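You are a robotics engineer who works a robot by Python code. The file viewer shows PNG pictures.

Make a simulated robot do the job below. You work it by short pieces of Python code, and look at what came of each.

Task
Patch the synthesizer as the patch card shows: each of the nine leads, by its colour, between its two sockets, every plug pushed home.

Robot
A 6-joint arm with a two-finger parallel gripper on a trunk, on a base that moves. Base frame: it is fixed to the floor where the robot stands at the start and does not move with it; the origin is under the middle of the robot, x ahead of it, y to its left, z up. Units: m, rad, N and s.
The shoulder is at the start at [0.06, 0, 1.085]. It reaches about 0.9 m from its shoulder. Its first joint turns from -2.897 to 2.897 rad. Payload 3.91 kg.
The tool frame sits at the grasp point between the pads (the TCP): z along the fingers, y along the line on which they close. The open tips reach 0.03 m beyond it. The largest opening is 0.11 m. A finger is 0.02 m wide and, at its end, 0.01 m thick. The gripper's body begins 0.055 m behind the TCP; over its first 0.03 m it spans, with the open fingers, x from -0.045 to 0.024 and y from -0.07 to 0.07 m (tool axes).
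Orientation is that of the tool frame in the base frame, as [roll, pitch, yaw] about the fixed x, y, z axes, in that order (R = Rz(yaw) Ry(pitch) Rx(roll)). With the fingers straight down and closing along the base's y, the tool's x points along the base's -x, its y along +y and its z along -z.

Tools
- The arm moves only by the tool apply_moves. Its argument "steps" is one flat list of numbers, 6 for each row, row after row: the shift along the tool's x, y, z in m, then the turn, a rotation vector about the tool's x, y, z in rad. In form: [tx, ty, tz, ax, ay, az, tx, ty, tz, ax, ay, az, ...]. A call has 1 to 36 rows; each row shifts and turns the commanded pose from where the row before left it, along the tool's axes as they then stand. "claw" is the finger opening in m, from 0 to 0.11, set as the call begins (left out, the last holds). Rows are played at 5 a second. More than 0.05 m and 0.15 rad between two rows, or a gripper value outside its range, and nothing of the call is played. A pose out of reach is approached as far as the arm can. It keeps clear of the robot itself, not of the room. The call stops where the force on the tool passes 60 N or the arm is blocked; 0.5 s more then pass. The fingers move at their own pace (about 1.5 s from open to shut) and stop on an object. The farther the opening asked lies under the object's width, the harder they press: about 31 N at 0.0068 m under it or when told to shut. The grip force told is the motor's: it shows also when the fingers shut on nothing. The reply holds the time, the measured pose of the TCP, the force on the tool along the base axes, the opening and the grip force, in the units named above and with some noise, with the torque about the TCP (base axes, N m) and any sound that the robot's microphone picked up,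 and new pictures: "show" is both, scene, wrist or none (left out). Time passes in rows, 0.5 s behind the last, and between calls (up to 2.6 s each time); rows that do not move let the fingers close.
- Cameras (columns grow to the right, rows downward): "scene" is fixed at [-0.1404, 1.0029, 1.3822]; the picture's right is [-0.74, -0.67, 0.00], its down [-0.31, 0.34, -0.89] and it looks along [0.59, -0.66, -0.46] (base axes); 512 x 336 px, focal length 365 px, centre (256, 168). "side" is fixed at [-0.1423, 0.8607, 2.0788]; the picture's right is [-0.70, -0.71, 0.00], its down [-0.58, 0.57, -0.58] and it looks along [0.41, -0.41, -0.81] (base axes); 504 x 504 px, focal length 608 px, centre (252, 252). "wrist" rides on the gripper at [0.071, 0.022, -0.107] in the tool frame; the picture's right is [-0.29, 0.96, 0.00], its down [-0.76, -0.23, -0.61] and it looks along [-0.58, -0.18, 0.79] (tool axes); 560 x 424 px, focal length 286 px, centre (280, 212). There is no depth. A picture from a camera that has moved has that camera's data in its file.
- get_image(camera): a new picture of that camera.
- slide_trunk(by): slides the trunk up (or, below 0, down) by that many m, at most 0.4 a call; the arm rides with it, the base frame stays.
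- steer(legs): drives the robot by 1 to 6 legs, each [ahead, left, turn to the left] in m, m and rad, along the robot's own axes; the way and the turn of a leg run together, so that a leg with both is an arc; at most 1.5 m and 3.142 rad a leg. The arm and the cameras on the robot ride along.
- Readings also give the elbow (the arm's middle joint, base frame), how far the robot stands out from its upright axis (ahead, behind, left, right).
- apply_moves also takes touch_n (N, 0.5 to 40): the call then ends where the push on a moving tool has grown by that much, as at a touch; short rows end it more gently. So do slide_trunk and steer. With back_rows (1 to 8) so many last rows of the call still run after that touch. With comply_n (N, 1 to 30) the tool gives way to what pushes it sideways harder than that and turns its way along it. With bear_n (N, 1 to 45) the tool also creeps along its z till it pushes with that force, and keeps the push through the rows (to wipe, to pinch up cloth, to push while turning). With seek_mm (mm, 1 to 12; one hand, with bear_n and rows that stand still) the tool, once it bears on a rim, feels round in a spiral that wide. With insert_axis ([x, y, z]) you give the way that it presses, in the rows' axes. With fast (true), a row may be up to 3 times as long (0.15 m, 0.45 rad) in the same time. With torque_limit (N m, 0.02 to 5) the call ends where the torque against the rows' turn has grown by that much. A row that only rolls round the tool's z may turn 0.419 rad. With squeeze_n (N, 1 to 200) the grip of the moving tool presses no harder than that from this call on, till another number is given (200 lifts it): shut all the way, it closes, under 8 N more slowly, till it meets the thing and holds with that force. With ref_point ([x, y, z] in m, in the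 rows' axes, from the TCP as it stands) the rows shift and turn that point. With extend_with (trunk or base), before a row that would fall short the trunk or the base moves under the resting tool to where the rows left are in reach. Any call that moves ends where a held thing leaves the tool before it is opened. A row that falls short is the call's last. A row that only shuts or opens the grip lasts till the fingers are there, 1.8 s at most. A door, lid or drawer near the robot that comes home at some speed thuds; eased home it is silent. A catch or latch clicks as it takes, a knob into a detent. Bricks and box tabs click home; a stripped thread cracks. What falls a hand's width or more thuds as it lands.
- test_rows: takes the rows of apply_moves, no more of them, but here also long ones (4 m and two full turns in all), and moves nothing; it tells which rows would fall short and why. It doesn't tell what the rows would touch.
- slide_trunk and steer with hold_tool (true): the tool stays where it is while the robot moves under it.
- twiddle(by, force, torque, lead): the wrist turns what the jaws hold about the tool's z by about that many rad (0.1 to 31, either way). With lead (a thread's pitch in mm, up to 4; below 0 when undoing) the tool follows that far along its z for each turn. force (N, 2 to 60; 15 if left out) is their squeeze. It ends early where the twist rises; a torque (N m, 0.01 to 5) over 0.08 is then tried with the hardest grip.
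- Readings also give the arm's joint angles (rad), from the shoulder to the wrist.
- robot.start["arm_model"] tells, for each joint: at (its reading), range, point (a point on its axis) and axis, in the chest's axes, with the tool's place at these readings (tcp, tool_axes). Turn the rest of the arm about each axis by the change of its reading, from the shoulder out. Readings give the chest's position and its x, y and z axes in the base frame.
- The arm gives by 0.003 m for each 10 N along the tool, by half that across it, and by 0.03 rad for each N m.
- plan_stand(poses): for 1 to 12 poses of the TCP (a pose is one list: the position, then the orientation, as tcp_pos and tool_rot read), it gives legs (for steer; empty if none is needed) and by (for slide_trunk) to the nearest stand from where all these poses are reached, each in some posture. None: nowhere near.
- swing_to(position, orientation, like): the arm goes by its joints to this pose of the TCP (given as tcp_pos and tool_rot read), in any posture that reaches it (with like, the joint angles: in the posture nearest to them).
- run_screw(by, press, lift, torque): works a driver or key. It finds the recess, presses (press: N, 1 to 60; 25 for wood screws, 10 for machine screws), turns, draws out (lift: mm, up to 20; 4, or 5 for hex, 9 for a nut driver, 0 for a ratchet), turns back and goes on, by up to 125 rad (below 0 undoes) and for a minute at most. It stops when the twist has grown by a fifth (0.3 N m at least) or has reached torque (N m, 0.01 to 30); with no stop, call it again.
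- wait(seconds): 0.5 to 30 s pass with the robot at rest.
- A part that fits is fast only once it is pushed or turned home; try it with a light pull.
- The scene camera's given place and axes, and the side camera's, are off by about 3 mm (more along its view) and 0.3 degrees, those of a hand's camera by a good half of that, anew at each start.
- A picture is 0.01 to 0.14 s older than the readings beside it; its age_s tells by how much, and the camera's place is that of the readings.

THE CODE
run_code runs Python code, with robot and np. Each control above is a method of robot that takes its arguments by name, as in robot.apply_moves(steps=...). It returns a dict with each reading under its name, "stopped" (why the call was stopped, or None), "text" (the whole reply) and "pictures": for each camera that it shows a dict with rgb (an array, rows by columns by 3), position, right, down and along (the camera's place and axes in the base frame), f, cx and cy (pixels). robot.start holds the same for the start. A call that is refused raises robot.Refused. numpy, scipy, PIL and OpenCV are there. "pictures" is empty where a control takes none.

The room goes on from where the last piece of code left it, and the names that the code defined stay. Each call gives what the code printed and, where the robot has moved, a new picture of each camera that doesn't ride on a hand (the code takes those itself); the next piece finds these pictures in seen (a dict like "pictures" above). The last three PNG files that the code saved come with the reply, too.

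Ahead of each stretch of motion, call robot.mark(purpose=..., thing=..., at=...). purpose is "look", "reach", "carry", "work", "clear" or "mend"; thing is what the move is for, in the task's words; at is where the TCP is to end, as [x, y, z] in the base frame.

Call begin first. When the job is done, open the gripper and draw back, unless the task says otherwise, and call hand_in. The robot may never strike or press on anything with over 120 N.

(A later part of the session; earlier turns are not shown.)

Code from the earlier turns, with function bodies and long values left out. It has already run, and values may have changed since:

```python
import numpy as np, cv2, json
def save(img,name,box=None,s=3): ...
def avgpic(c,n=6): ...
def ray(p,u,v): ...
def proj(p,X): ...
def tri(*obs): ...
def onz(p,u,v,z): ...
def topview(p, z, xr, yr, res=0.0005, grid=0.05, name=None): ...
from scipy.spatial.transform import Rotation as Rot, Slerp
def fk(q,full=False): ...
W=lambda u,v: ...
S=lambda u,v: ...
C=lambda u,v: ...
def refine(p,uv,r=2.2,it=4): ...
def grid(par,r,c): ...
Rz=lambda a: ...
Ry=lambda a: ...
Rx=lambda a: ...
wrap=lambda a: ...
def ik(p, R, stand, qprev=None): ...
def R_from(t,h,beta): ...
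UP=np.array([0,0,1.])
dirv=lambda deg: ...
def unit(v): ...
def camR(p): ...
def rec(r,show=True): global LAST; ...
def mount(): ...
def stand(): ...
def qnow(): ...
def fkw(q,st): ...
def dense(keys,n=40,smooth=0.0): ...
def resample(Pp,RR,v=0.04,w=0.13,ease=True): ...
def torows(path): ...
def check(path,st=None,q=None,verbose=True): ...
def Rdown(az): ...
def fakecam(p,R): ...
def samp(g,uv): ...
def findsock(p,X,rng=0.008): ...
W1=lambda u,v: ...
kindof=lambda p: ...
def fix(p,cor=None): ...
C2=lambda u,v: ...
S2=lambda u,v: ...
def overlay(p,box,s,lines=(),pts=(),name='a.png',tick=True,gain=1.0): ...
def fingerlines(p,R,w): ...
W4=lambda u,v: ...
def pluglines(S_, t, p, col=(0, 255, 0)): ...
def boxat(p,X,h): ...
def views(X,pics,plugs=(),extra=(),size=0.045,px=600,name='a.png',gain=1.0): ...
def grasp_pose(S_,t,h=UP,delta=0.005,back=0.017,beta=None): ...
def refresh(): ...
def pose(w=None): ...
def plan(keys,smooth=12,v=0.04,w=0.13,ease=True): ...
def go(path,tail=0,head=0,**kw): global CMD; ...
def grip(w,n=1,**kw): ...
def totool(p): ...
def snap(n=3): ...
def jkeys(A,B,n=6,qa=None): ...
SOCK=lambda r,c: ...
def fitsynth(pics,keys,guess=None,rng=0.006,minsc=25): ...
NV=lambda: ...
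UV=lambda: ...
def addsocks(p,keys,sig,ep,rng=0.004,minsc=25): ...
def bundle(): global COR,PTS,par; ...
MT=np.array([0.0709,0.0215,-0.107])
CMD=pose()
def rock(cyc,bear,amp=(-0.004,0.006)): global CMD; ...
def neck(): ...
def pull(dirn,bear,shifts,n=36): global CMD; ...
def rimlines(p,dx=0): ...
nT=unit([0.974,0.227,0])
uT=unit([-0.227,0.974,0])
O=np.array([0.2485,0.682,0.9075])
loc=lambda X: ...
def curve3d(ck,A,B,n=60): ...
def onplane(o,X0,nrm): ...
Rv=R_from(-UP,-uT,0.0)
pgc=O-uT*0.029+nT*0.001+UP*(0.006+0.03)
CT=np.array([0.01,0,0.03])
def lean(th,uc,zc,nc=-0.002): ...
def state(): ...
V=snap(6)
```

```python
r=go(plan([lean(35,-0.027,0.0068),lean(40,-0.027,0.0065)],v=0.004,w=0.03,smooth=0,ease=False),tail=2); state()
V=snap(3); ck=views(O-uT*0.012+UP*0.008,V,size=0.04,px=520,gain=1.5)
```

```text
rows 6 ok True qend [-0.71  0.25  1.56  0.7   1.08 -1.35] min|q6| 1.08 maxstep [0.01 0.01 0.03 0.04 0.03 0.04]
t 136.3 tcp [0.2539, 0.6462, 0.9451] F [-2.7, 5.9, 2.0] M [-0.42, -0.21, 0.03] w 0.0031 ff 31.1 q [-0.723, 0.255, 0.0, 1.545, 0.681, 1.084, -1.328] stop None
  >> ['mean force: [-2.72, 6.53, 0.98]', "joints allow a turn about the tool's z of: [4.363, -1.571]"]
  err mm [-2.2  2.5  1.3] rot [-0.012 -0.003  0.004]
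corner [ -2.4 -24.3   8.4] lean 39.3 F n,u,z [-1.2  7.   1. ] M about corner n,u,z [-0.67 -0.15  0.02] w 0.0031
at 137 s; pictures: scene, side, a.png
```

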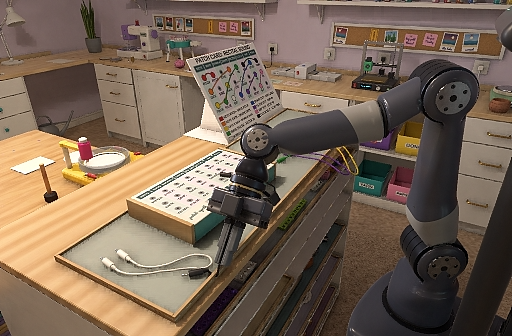

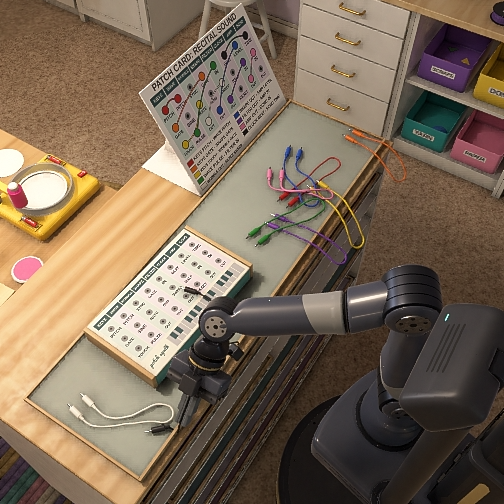

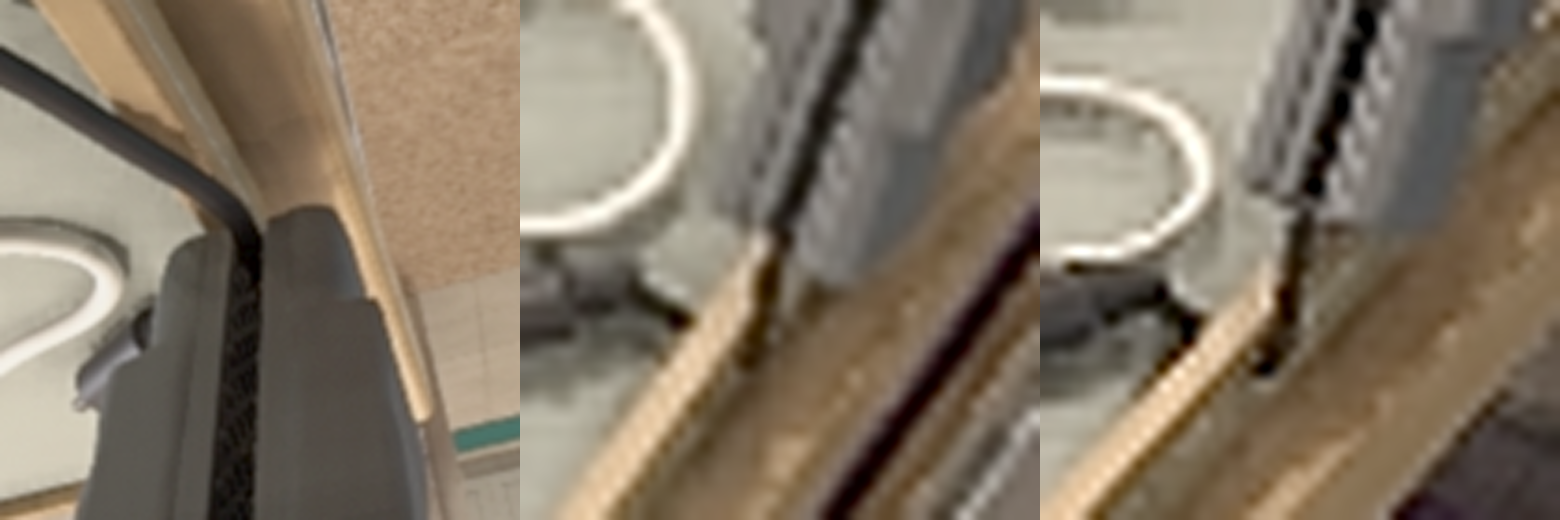

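```python
r=go(plan([lean(46,-0.025,0.007,-0.0025)],v=0.004,w=0.02,smooth=0,ease=False),tail=2); state()
V=snap(3); ck=views(O-uT*0.012+UP*0.008,V,size=0.04,px=520,gain=1.5)
```

```text
rows 6 ok True qend [-0.67  0.25  1.62  0.84  1.05 -1.47] min|q6| 1.05 maxstep [0.02 0.01 0.02 0.04 0.01 0.04]
t 139.0 tcp [0.2552, 0.6441, 0.9433] F [-0.2, 2.6, 0.5] M [-0.44, -0.22, -0.01] w 0.0031 ff 31.3 q [-0.681, 0.246, 0.0, 1.606, 0.827, 1.051, -1.457] stop None
  >> ['mean force: [-1.1, 2.87, 0.78]', "joints allow a turn about the tool's z of: [4.363, -1.396]"]
  err mm [-0.4  1.6  1.1] rot [-0.01  -0.002 -0.   ]
corner [ -2.5 -23.6   8. ] lean 45.5 F n,u,z [-0.4  3.   0.8] M about corner n,u,z [-0.56 -0.1  -0.  ] w 0.0031
at 140 s; pictures: scene, side, a.png
```

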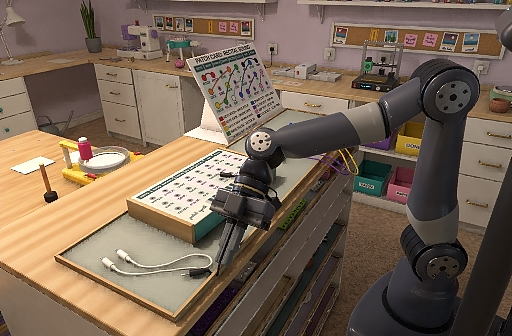

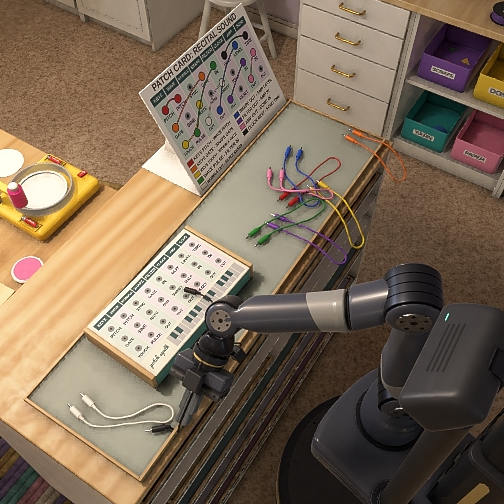

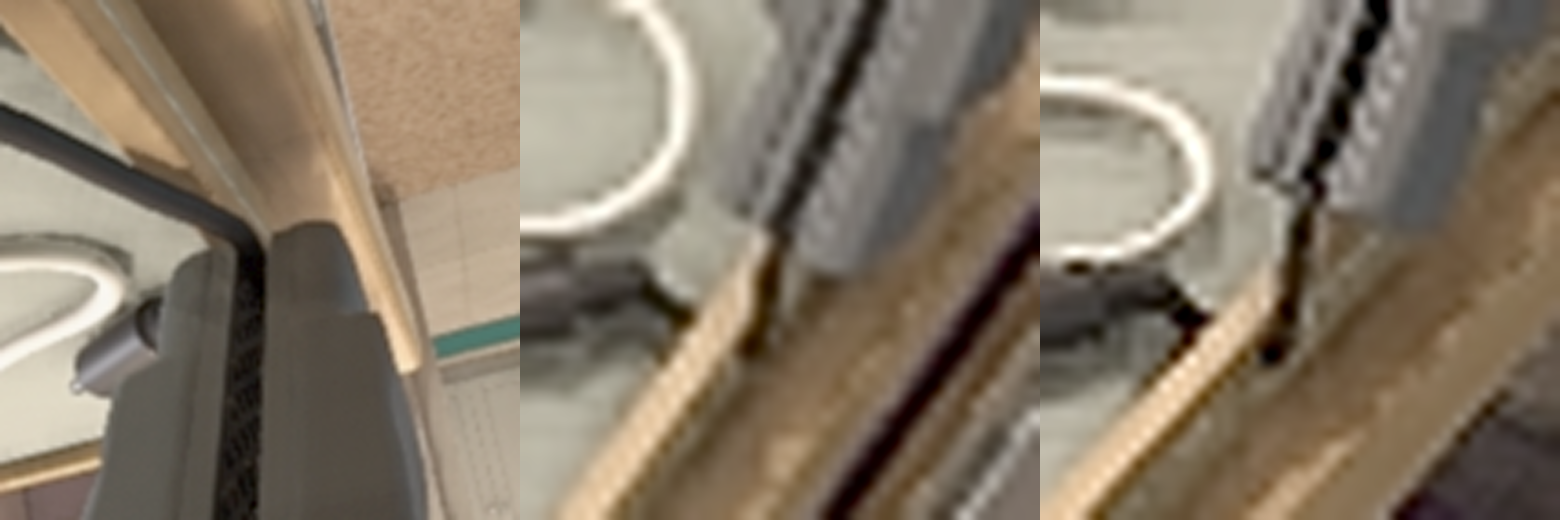

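```python
def lean2(th,ro,uc,zc,nc):
    R=Rot.from_rotvec(-uT*np.radians(ro)).as_matrix()@R_from(-UP,-uT,np.radians(th)); return (O+uT*uc+UP*zc+nT*nc-R@CT,R)
p_,R_=lean2(52,15,-0.023,0.007,-0.0025); print(loc(p_+R_@np.array([-0.01,0,0.028])),loc(p_+R_@MT))
r=go(plan([lean2(53,14,-0.023,0.007,-0.0025)],v=0.004,w=0.035,smooth=0,ease=False),tail=2); state()
V=snap(3); ck=views(O-uT*0.012+UP*0.008,V,size=0.04,px=520,gain=1.5)
```

```text
[ -6.9 -12.3  23.4] [ -32.7 -168.5   36.6]
rows 8 ok True qend [-0.67  0.17  1.78  1.07  0.85 -1.85] min|q6| 0.85 maxstep [0.01 0.01 0.03 0.04 0.03 0.06]
t 141.6 tcp [0.2489, 0.6415, 0.9393] F [-0.6, 6.1, -0.3] M [-0.29, -0.11, -0.07] w 0.0031 ff 30.8 q [-0.681, 0.175, 0.0, 1.772, 1.042, 0.846, -1.829] stop None
  >> ['mean force: [-1.07, 6.78, 0.11]', "joints allow a turn about the tool's z of: [4.712, -1.047]"]
  err mm [-0.7  1.5 -0.9] rot [-0.013 -0.002 -0.   ]
corner [ -2.9 -21.7   5.9] lean 53.1 F n,u,z [0.5 6.8 0.1] M about corner n,u,z [-0.46 -0.02 -0.09] w 0.0031
at 143 s; pictures: scene, side, a.png
```

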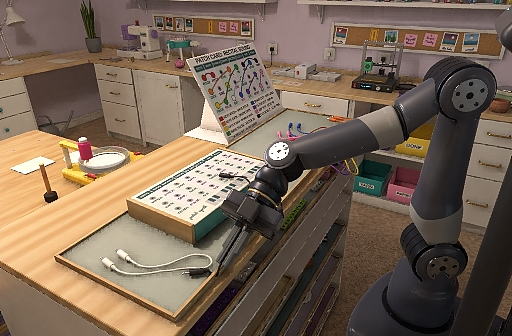

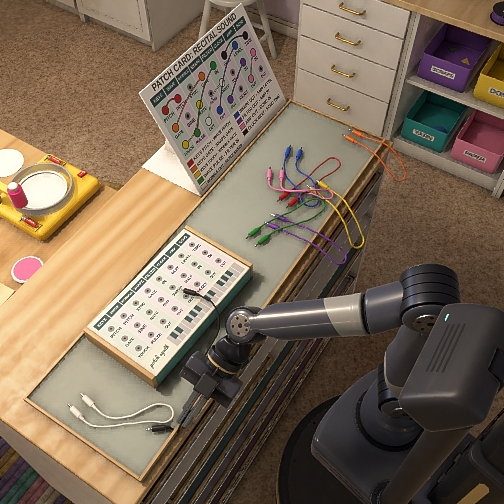

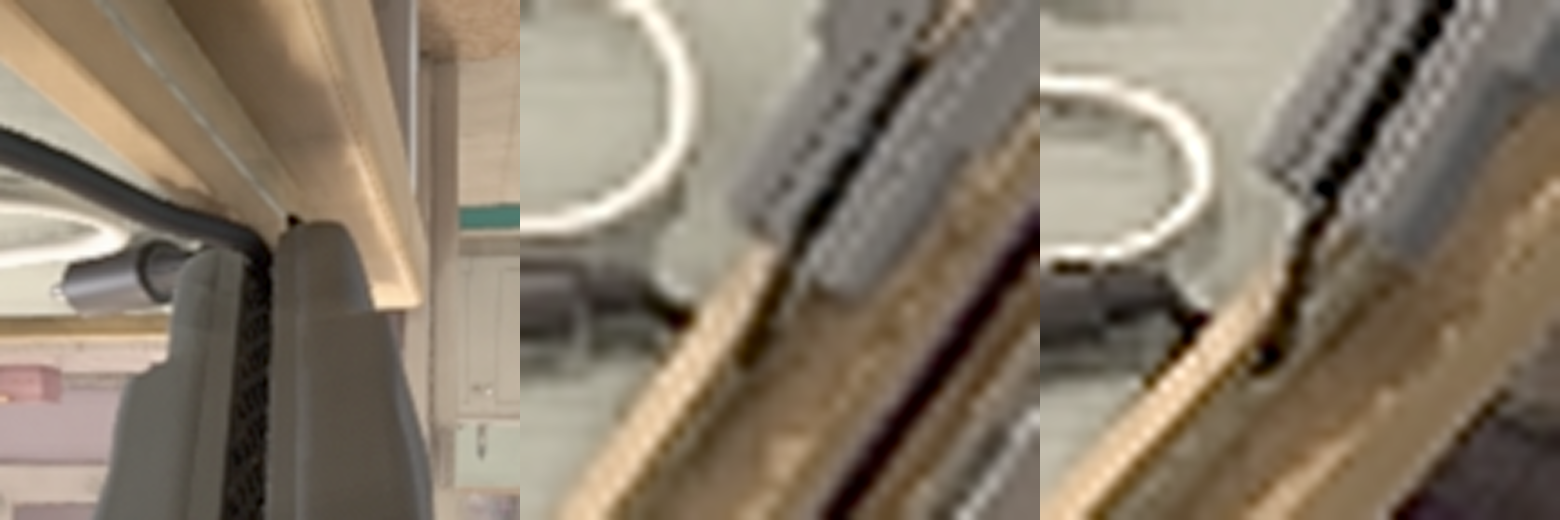

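```python
HIST=[]
_snap=snap
def snap(n=3):
    v=_snap(n); HIST.append(v); return v
def Rroll(phi,pitch=0.0):
    # tool points inward; phi = where the camera side (tool x) points as seen from the robot: 0 right, 90 up
    z=unit(nT*np.cos(np.radians(pitch))-UP*np.sin(np.radians(pitch))); up=np.cross(-uT,z)*1.0
    up=up if up[2]>0 else -up
    x=-uT*np.cos(np.radians(phi))+up*np.sin(np.radians(phi)); return np.stack([x,np.cross(z,x),z],1)
Rh=Rroll(28)
robot.mark(purpose='mend',thing='black lead, let go to grip it anew',at=[float(x) for x in O+UP*0.06])
r=go(plan([lean2(45,8,-0.023,0.008,-0.0025)],v=0.006,w=0.06,smooth=0,ease=False))
r=grip(0.016,n=1)
A=(CMD[0]+UP*0.05-nT*0.005,CMD[1]); B=(O-uT*0.045+UP*0.03-nT*0.075,Rh)
Rs=jkeys(A,B,4)
keys=[A,(O-uT*0.045+UP*0.095-nT*0.03,Rs[1]),(O-uT*0.045+UP*0.08-nT*0.055,Rs[2]),(O-uT*0.045+UP*0.055-nT*0.07,Rs[3]),B]
path=plan(keys,v=0.025,smooth=8); Qs=check(path); print(np.round(Qs[::3],2)); print([loc(p+R@MT) for p,R in path[::3]])
r=go(path,tail=1)
V=snap(6); ck=views(O-uT*0.03+UP*0.015,V,size=0.055,px=520,gain=1.4)
```

```text
rows 3 ok True qend [-0.72  0.19  1.67  0.81  0.92 -1.53] min|q6| 0.85 maxstep [0.01 0.01 0.04 0.09 0.03 0.11]
t 143.6 tcp [0.2509, 0.6434, 0.9439] F [0.4, 1.2, 0.0] M [-0.07, 0.01, -0.02] w 0.0031 ff 30.9 q [-0.717, 0.195, 0.0, 1.665, 0.805, 0.925, -1.518] stop None
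  >> ["joints allow a turn about the tool's z of: [4.538, -1.396]"]
  err mm [-0.5 -0.8 -0.2] rot [-0.005  0.001 -0.002]
t 144.2 tcp [0.2523, 0.6434, 0.9458] F [0.1, -0.2, 0.0] M [0.01, -0.01, 0.01] w 0.0161 ff 0.1 q [-0.712, 0.195, 0.0, 1.663, 0.812, 0.932, -1.522] stop None
  >> ['mean force: [-0.15, 0.97, -1.42]', "joints allow a turn about the tool's z of: [4.538, -1.396]"]
rows 23 ok True qend [-1.61  0.36  2.02 -1.71  1.44  0.33] min|q6| 0.93 maxstep [0.07 0.04 0.09 0.15 0.11 0.14]
[[-0.71  0.2   1.66  0.81  0.93 -1.52]
 [-0.76  0.15  1.52  0.6   1.08 -1.28]
 [-0.9   0.22  1.31  0.22  1.38 -0.98]
 [-1.09  0.29  1.22 -0.14  1.57 -0.79]
 [-1.28  0.34  1.25 -0.48  1.68 -0.64]
 [-1.44  0.33  1.45 -0.83  1.6  -0.44]
 [-1.56  0.33  1.68 -1.16  1.51 -0.18]
 [-1.61  0.33  1.93 -1.54  1.42  0.17]]
[array([ -31.3, -162.9,   58.3]), array([ -38.8, -161.4,  122.4]), array([ -47. , -144.6,  171.9]), array([ -71.8, -113. ,  195.2]), array([-109.6,  -78.1,  192.2]), array([-151.4,  -68.8,  157.6]), array([-179.3,  -79.6,  112.4]), array([-184.6, -107.2,   63.9])]
rows 23 ok True qend [-1.61  0.36  2.02 -1.71  1.44  0.33] min|q6| 0.93 maxstep [0.07 0.04 0.09 0.15 0.11 0.14]
t 150.0 tcp [0.1865, 0.6223, 0.94] F [-0.2, -0.3, 1.2] M [0.01, 0.0, 0.03] w 0.0161 ff 0.0 q [-1.6, 0.351, 0.0, 2.019, -1.71, 1.429, 0.326] stop None
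  >> ["joints allow a turn about the tool's z of: [2.618, -3.316]"]
  err mm [ 0.7 -0.1  1. ] rot [0.001 0.004 0.001]
at 150 s; pictures: scene, side, a.png
```

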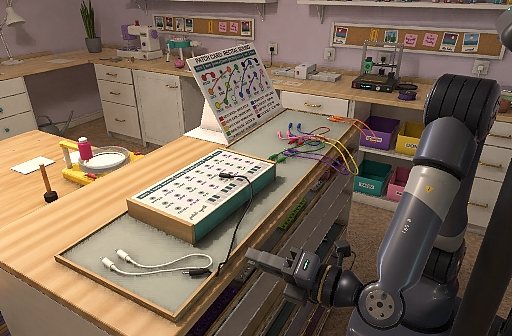

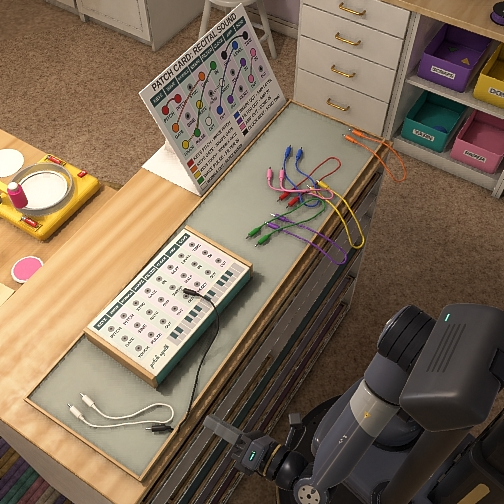

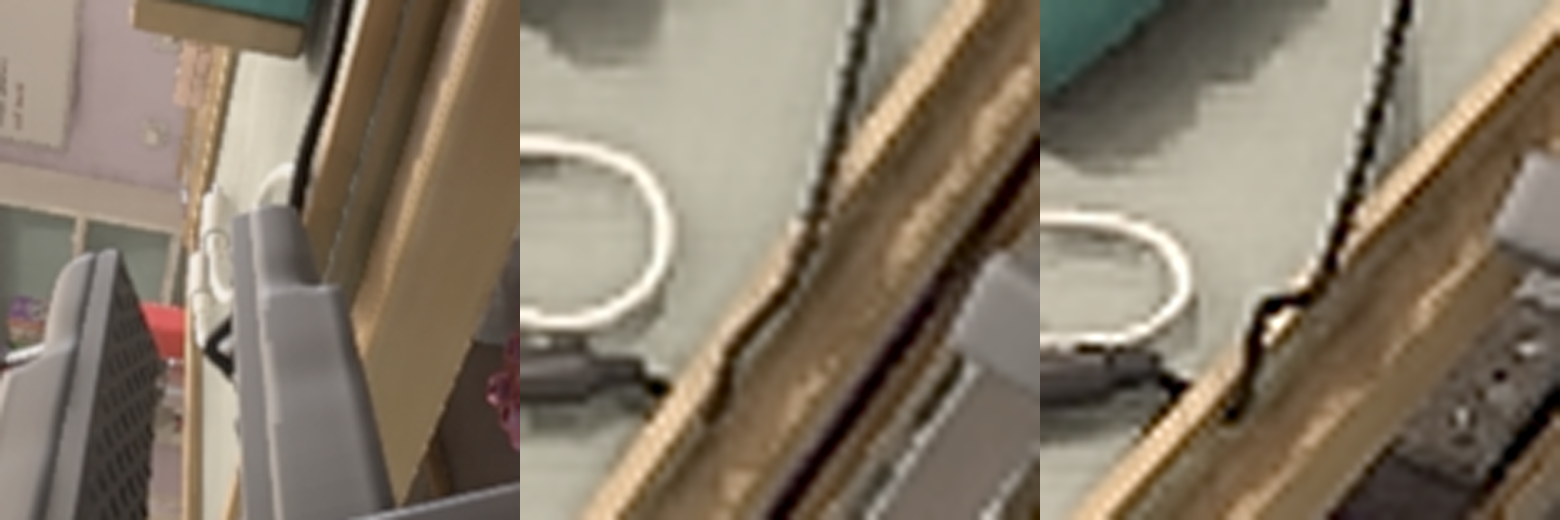

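```python
X,e=tri(ck(210,348),ck(732,358),ck(1268,305)); print('peak',loc(X),e)
X,e=tri(ck(790,290),ck(1318,290)); print('J4',loc(X),e, loc(onplane(ck(1318,290),O,nT)),loc(onplane(ck(790,290),O,nT)))
X,e=tri(ck(712,415),ck(1232,415)); print('exit',loc(X),e)
for X,e in curve3d(ck,[(299,200),(305,160),(315,120),(330,80),(342,20)],[(1318,290),(1345,225),(1370,140),(1392,60),(1405,0)]): print('w+scene',loc(X),e)
save(V[0]['rgb'],'b.png',s=2.2)
```

```text
peak [-4.4 -8.7 22.2] [0.001, 0.0021, 0.0015]
J4 [ -4.6 -26.1  14.4] [0.0004, 0.0004] [ -0.  -33.3   6.7] [ -0.  -29.7  -0.6]
exit [-2.5  0.7  2.8] [0.0003, 0.0003]
w+scene [  1.8 -43.7  10.3] [0.0002, 0.0002]
w+scene [  4.2 -50.9  10.5] [0.0001, 0.0001]
w+scene [  7.1 -58.1  10.2] [0.0001, 0.0001]
w+scene [ 10.3 -65.3   8.8] [0.0002, 0.0002]
w+scene [ 14.4 -75.2   8.5] [0.0002, 0.0002]
at 150 s; pictures: b.png
```

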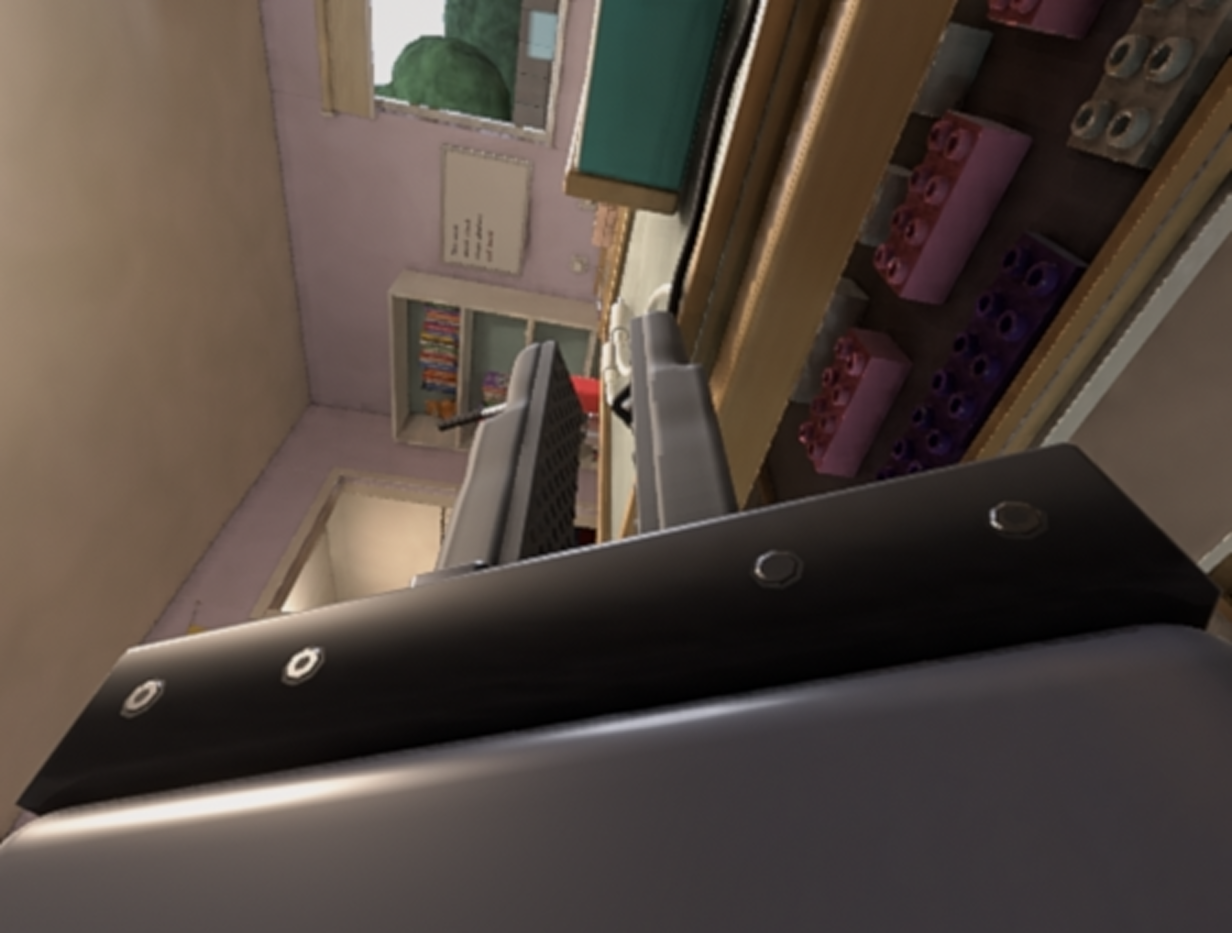

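```python
def plier(th,inw,ent):
    # th: lean to the right, inw: lean inward, ent: where the lead enters the pads (tool point x=+3 mm at the tips), in n,u,z
    R=Rot.from_rotvec(uT*np.radians(inw)).as_matrix()@R_from(-UP,-uT,np.radians(th))
    return (O+nT*ent[0]+uT*ent[1]+UP*ent[2]-R@np.array([0.0,0,0.03]),R)
ent=np.array([-0.003,-0.008,0.0105])
G0=plier(15,0,ent); print(ik(*plier(15,32,ent),stand())[0], loc(plier(15,32,ent)[0]))
B=(G0[0]+UP*0.022,G0[1])
Rs=jkeys(CMD,B,4)
keys=[(O-uT*0.04+UP*0.06-nT*0.07,Rs[1]),(O-uT*0.035+UP*0.08-nT*0.05,Rs[2]),(O-uT*0.025+UP*0.085-nT*0.02,Rs[3]),(B[0]+UP*0.01,B[1]),B]
robot.mark(purpose='mend',thing='black lead, grip it at the snag',at=[float(x) for x in G0[0]])
r=go(plan(keys,v=0.025,smooth=8),tail=1)
V=snap(6); ck=views(O-uT*0.012+UP*0.012,V,size=0.04,px=520,gain=1.4,extra=fingerlines(*G0,0.016))
```

```text
[-0.7761  0.6623  0.9522  0.5309  1.8389 -0.8836] [ 12.4 -15.8  35.1]
rows 18 ok True qend [-0.92  0.36  1.22  0.2   1.39 -0.9 ] min|q6| 1.39 maxstep [0.06 0.02 0.1  0.13 0.07 0.11]
t 154.0 tcp [0.2488, 0.6654, 0.9692] F [-1.3, -0.1, -0.2] M [-0.02, -0.03, -0.02] w 0.0161 ff 0.0 q [-0.918, 0.361, 0.0, 1.218, 0.206, 1.396, -0.895] stop None
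  >> ["joints allow a turn about the tool's z of: [3.84, -2.094]"]
  err mm [-0.8 -0.8  0.5] rot [-0.003  0.003  0.001]
at 154 s; pictures: scene, side, a.png
```

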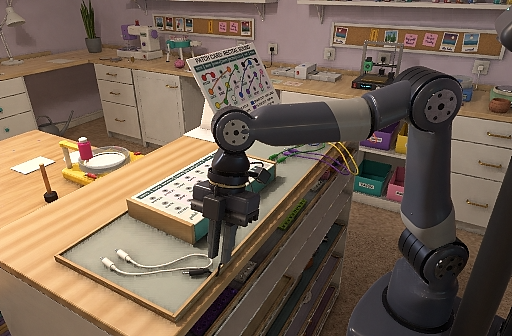

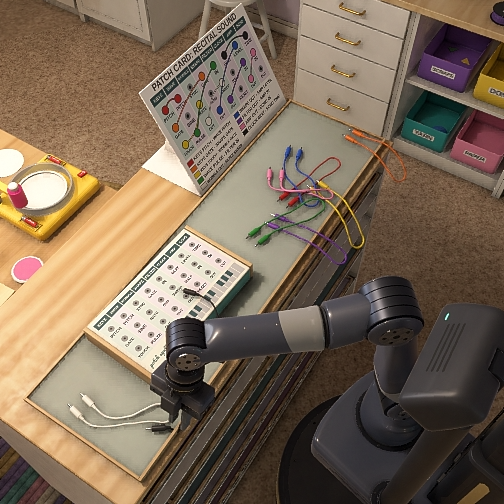

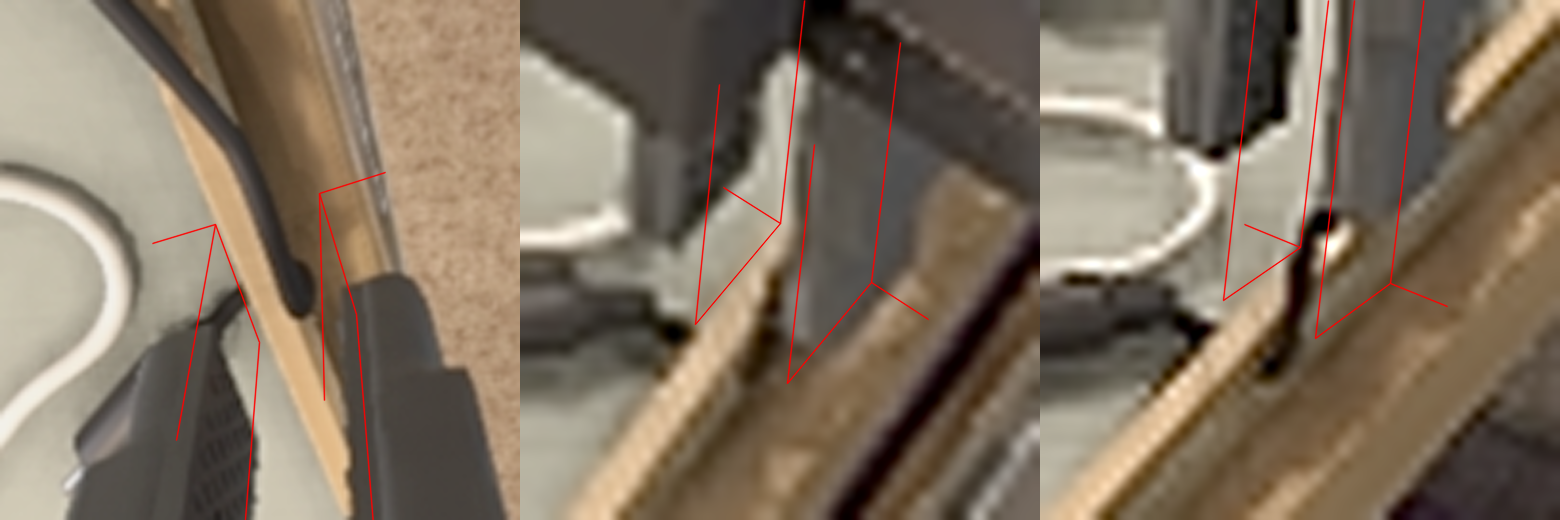

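```python
X,e=tri(ck(298,305),ck(1318,220)); print(loc(X),e)
r=go(plan([G0],v=0.005),touch_n=4)
r=grip(0.0,n=3); state()
V=snap(4); ck=views(O-uT*0.006+UP*0.008,V,size=0.035,px=520,gain=1.4)
```

```text
[ -4.2 -10.5  22.5] [0.0004, 0.0004]
rows 6 ok True qend [-0.92  0.37  1.28  0.21  1.33 -0.91] min|q6| 1.33 maxstep [0.   0.   0.01 0.   0.01 0.  ]
t 155.7 tcp [0.2489, 0.6673, 0.9479] F [0.3, -0.5, -0.5] M [-0.04, -0.02, 0.01] w 0.0161 ff 0.0 q [-0.922, 0.374, 0.0, 1.264, 0.206, 1.339, -0.906] stop None
  >> ["joints allow a turn about the tool's z of: [3.84, -2.094]"]
  err mm [0.2 0.4 0.7] rot [-0.004  0.002 -0.002]
t 156.6 tcp [0.2487, 0.6669, 0.9474] F [-2.1, 0.0, 0.8] M [-0.02, 0.01, 0.05] w 0.0026 ff 30.6 q [-0.92, 0.375, 0.0, 1.265, 0.208, 1.339, -0.908] stop None
  >> ['mean force: [-0.8, -0.26, 0.55]', "joints allow a turn about the tool's z of: [3.84, -2.094]"]
corner [ -3.2 -17.8   8.1] lean 14.8 F n,u,z [-0.8 -0.1  0.6] M about corner n,u,z [-0.03 -0.05  0.05] w 0.0026
at 157 s; pictures: scene, side, a.png
```

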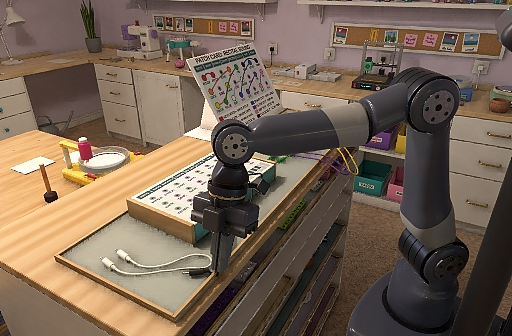

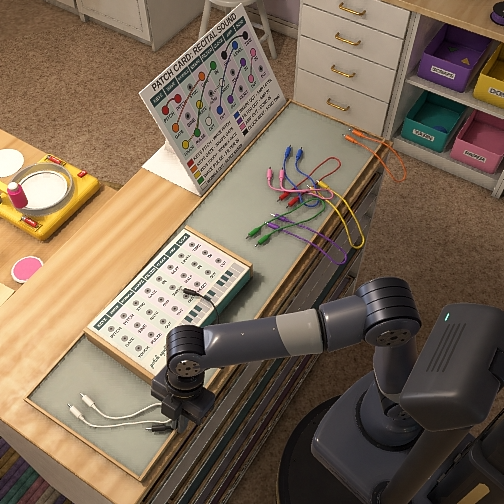

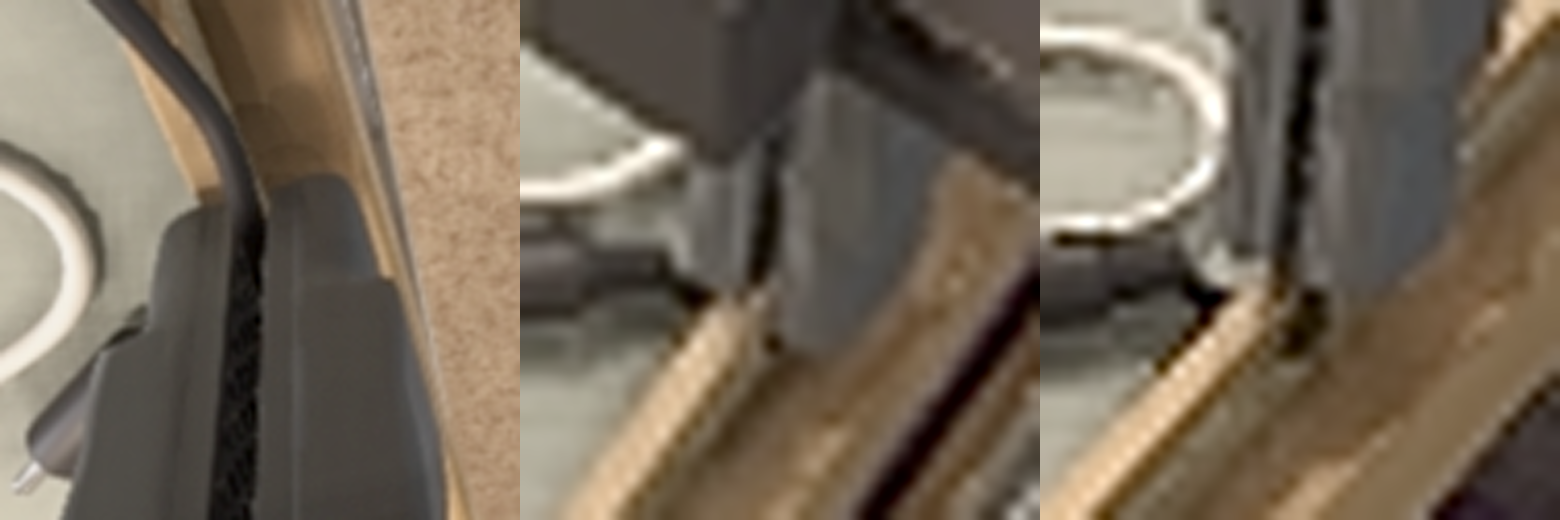

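```python
def plier2(phi,dn=0.0,dz=0.0):
    Rr=Rot.from_rotvec(uT*np.radians(phi)).as_matrix(); piv=O+nT*(-0.0025)+UP*0.006
    up=max(0,0.0085*np.sin(np.radians(phi))-0.0021*np.cos(np.radians(phi)))
    return (piv+Rr@(G0[0]-piv)+UP*(up+dz)+nT*dn,Rr@G0[1])
robot.mark(purpose='mend',thing='black lead, lever it out of the rim',at=[float(x) for x in plier2(30)[0]])
r=go(plan([plier2(7,0.001),plier2(14,0.002)],v=0.004,w=0.04,smooth=0,ease=False),tail=2); state()
V=snap(4); ck=views(O-uT*0.006+UP*0.008,V,size=0.035,px=520,gain=1.4)
```

```text
rows 7 ok True qend [-0.84  0.5   1.12  0.35  1.57 -0.93] min|q6| 1.34 maxstep [0.01 0.02 0.02 0.02 0.03 0.01]
t 158.5 tcp [0.2565, 0.6681, 0.9463] F [-6.5, 5.6, 2.0] M [-0.09, 0.01, 0.03] w 0.0027 ff 30.9 q [-0.843, 0.501, 0.0, 1.112, 0.356, 1.576, -0.932] stop None
  >> ['mean force: [-6.17, 4.01, 2.51]', "joints allow a turn about the tool's z of: [3.84, -1.92]"]
  err mm [-1.7 -0.4  0.6] rot [-0.001  0.003  0.006]
corner [ -2.4 -17.8   8.7] lean 15.4 F n,u,z [-5.1  5.3  2.5] M about corner n,u,z [-0.29 -0.14  0.09] w 0.0027
at 159 s; pictures: scene, side, a.png
```

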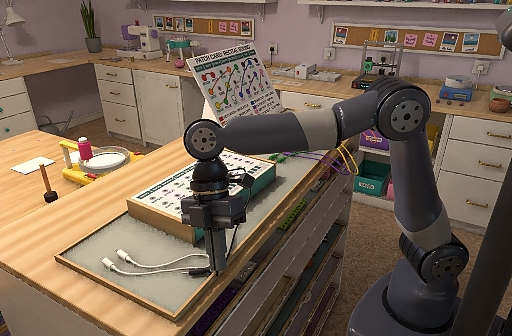

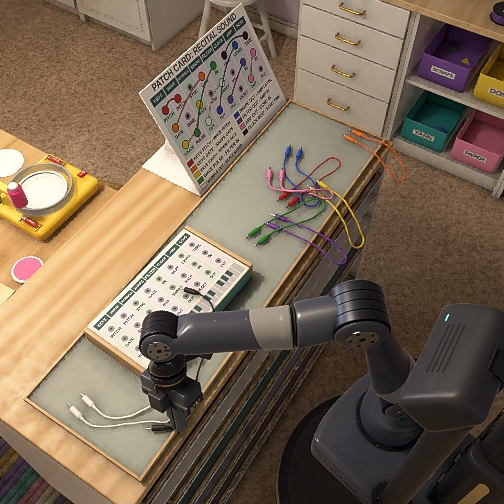

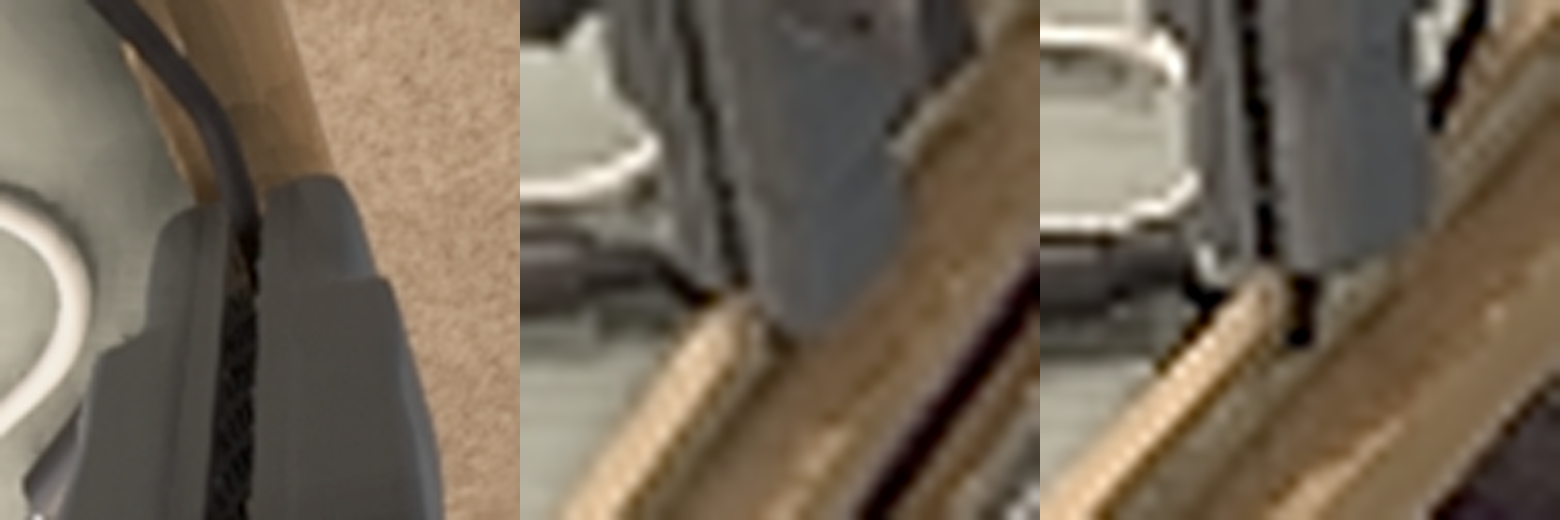

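```python
r=go(plan([plier2(22,0.003),plier2(30,0.004)],v=0.004,w=0.04,smooth=0,ease=False),tail=2); state()
V=snap(4); ck=views(O-uT*0.006+UP*0.008,V,size=0.035,px=520,gain=1.4)
```

```text
rows 7 ok True qend [-0.77  0.66  0.93  0.51  1.83 -0.89] min|q6| 1.58 maxstep [0.01 0.03 0.03 0.02 0.04 0.01]
t 161.2 tcp [0.2658, 0.6716, 0.9447] F [-12.0, -0.7, 1.3] M [-0.42, 0.07, 0.07] w 0.0026 ff 31.0 q [-0.78, 0.665, 0.0, 0.93, 0.511, 1.843, -0.887] stop None
  >> ['mean force: [-11.91, -0.98, 1.25]', "joints allow a turn about the tool's z of: [3.84, -2.094]"]
  err mm [-2.7  0.2 -1.2] rot [-0.008  0.01   0.011]
corner [ -0.9 -17.1   9.3] lean 16.6 F n,u,z [-11.8   1.7   1.2] M about corner n,u,z [-0.45 -0.18  0.13] w 0.0026
at 162 s; pictures: scene, side, a.png
```

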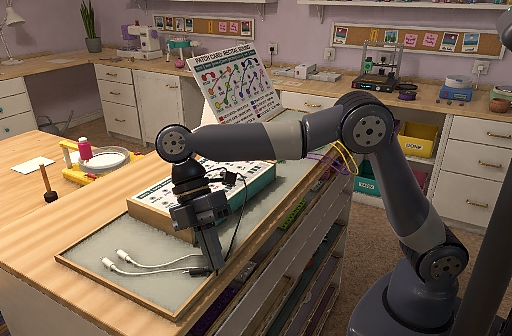

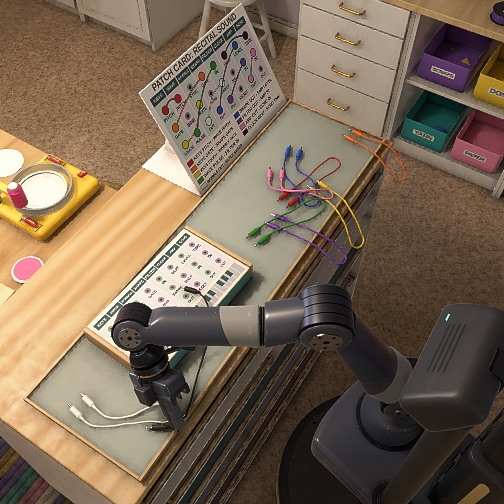

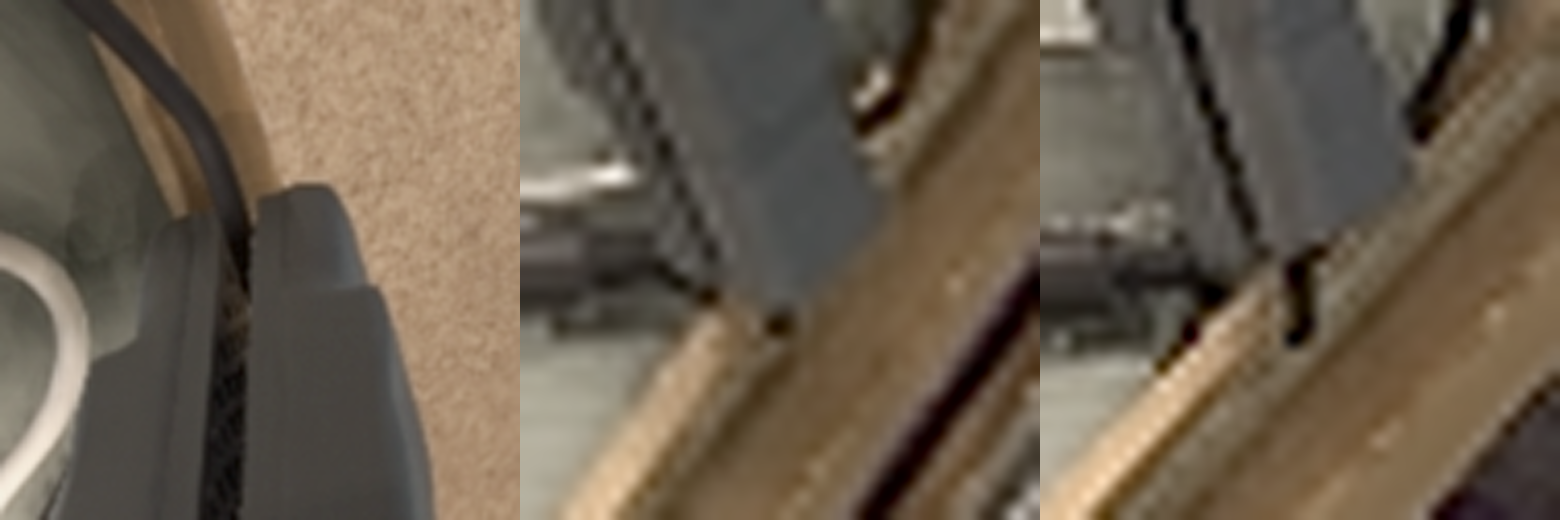

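```python
node=O+nT*(-0.002)+UP*(-0.001)
def swing(a,up=0.0015):
    Rr=Rot.from_rotvec(-nT*np.radians(-a)).as_matrix(); return (node+Rr@(G0[0]+UP*up-node),Rr@G0[1])
for a in(20,42): print(loc(swing(a)[0]),loc(swing(-a)[0]))
sg=1 if loc(swing(20)[0])[1]>loc(G0[0])[1] else -1
keys=[plier2(14,0.001),(G0[0]+UP*0.0015,G0[1]),swing(sg*20),swing(sg*42)]
robot.mark(purpose='mend',thing='black lead, bend it up for a deeper grip',at=[float(x) for x in keys[-1][0]])
r=go(plan(keys,v=0.006,w=0.1,smooth=3)); state()
r=grip(0.02,n=1)
V=snap(4); ck=views(O-uT*0.025+UP*0.015,V,size=0.05,px=520,gain=1.4)
```

```text
[ -3.  -29.2  33.1] [-3.  -0.5 43.8]
[ -3.  -39.8  19.6] [-3.  16.4 40.7]
rows 14 ok False qend [-1.16  0.77  0.71 -0.31  2.03 -0.72] min|q6| 1.36 maxstep [0.04 0.06 0.07 0.08 0.09 0.06]
Traceback (most recent call last):
  File "code60", line 9, in <module>
    r=go(plan(keys,v=0.006,w=0.1,smooth=3)); state()
  File "code17", line 7, in go
    assert check(path) is not None
           ^^^^^^^^^^^^^^^^^^^^^^^
AssertionError
at 162 s; pictures: none, as the robot has not moved
```

```python
def swing(a,out=0,up=0.0015):
    Rr=Rot.from_rotvec(-uT*np.radians(out)).as_matrix()@Rot.from_rotvec(-nT*np.radians(a)).as_matrix(); return (node+Rr@(G0[0]+UP*up-node),Rr@G0[1])
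keys=[plier2(14,0.001),(G0[0]+UP*0.0015,G0[1]),swing(20,6),swing(42,12)]
print(loc(keys[-1][0]))
robot.mark(purpose='mend',thing='black lead, bend it up for a deeper grip',at=[float(x) for x in keys[-1][0]])
r=go(plan(keys,v=0.006,w=0.1,smooth=3)); state()
r=grip(0.02,n=1)
V=snap(4); ck=views(O-uT*0.025+UP*0.015,V,size=0.05,px=520,gain=1.4)
```

```text
[-11.7  16.4  39.6]
rows 15 ok True qend [-1.23  0.68  0.87 -0.43  1.87 -0.59] min|q6| 1.35 maxstep [0.05 0.05 0.06 0.1  0.09 0.06]
t 165.3 tcp [0.2351, 0.6948, 0.9474] F [1.8, -3.7, -5.3] M [-0.02, 0.05, 0.0] w 0.0026 ff 31.1 q [-1.229, 0.679, 0.0, 0.88, -0.431, 1.871, -0.583] stop None
  >> ["joints allow a turn about the tool's z of: [3.491, -2.269]"]
  err mm [ 1.4 -0.3 -0.7] rot [-0.     0.003 -0.002]
corner [-5.9 -6.7 17.3] lean -27.5 F n,u,z [ 0.9 -4.  -5.3] M about corner n,u,z [-0.04  0.05 -0.  ] w 0.0026
t 167.9 tcp [0.2347, 0.6945, 0.9477] F [0.1, -1.0, 1.0] M [-0.01, 0.0, -0.02] w 0.0195 ff 0.1 q [-1.229, 0.679, 0.0, 0.88, -0.431, 1.873, -0.585] stop None
  >> ['mean force: [0.15, -0.35, -0.72]', "joints allow a turn about the tool's z of: [3.491, -2.269]"]
at 168 s; pictures: scene, side, a.png
```

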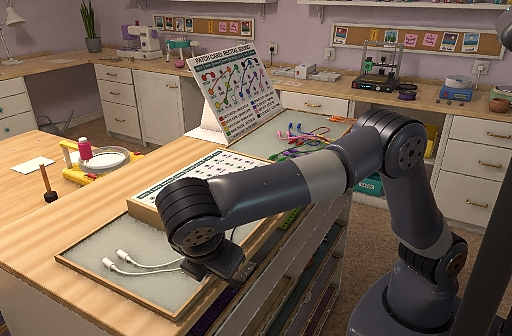

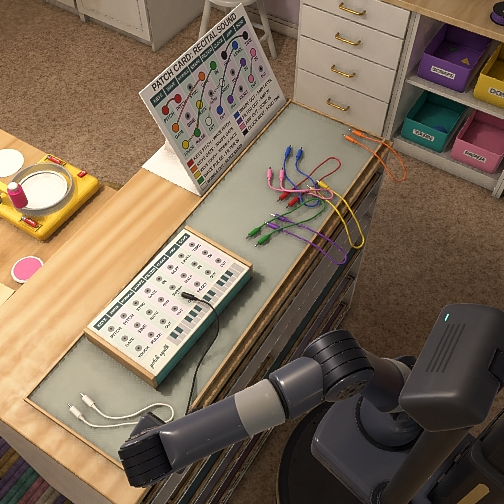

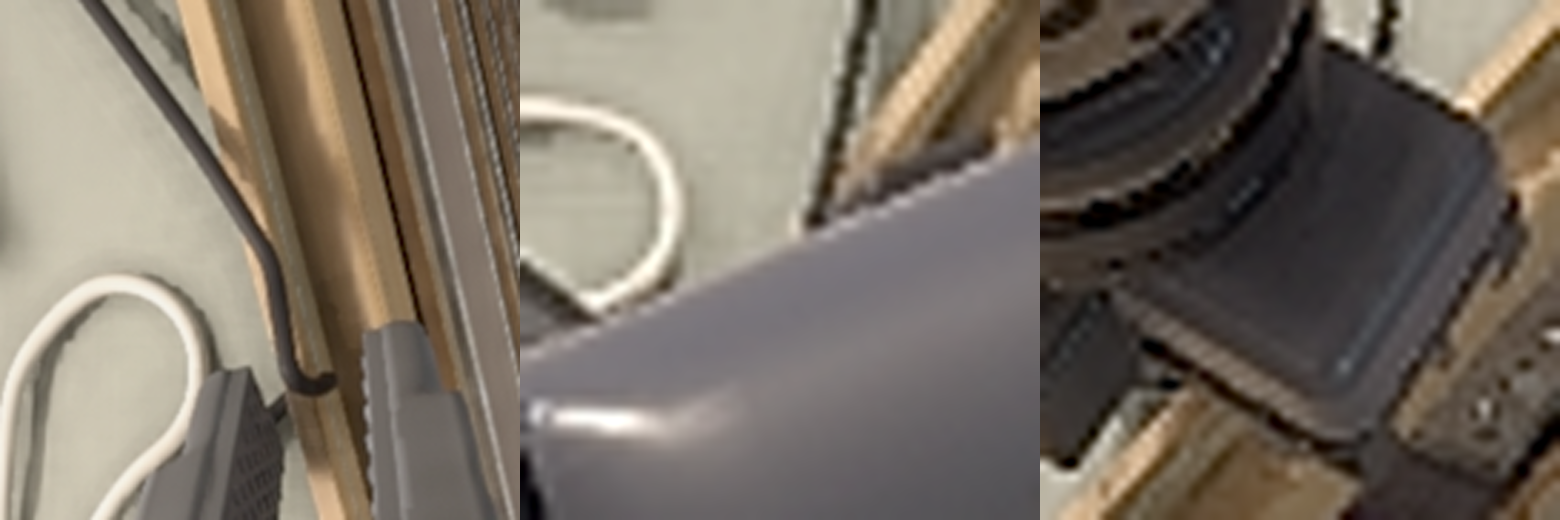

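```python
Wprev=V[0]
B=plier(20,0,np.array([0.0,-0.035,0.04]))
keys=[(CMD[0]+UP*0.025+uT*0.004,CMD[1]),B]
robot.mark(purpose='mend',thing='black lead, grip it deep for winding',at=[float(x) for x in B[0]-UP*0.03])
r=go(plan(keys,v=0.015,smooth=6),tail=1,claw=0.024)
V=snap(6); ck=views(O-uT*0.025+UP*0.015,V,size=0.05,px=520,gain=1.4)
```

```text
rows 10 ok True qend [-0.83  0.3   1.3   0.29  1.35 -1.01] min|q6| 1.35 maxstep [0.07 0.07 0.08 0.12 0.1  0.08]
t 170.3 tcp [0.259, 0.6368, 0.9769] F [-0.4, 0.0, 0.0] M [0.04, 0.0, -0.02] w 0.0234 ff 0.0 q [-0.826, 0.291, 0.0, 1.3, 0.291, 1.356, -1.004] stop None
  >> ["joints allow a turn about the tool's z of: [4.014, -1.92]"]
  err mm [ 1.7 -1.4  0.6] rot [-0.002 -0.001 -0.002]
at 170 s; pictures: scene, side, a.png
```

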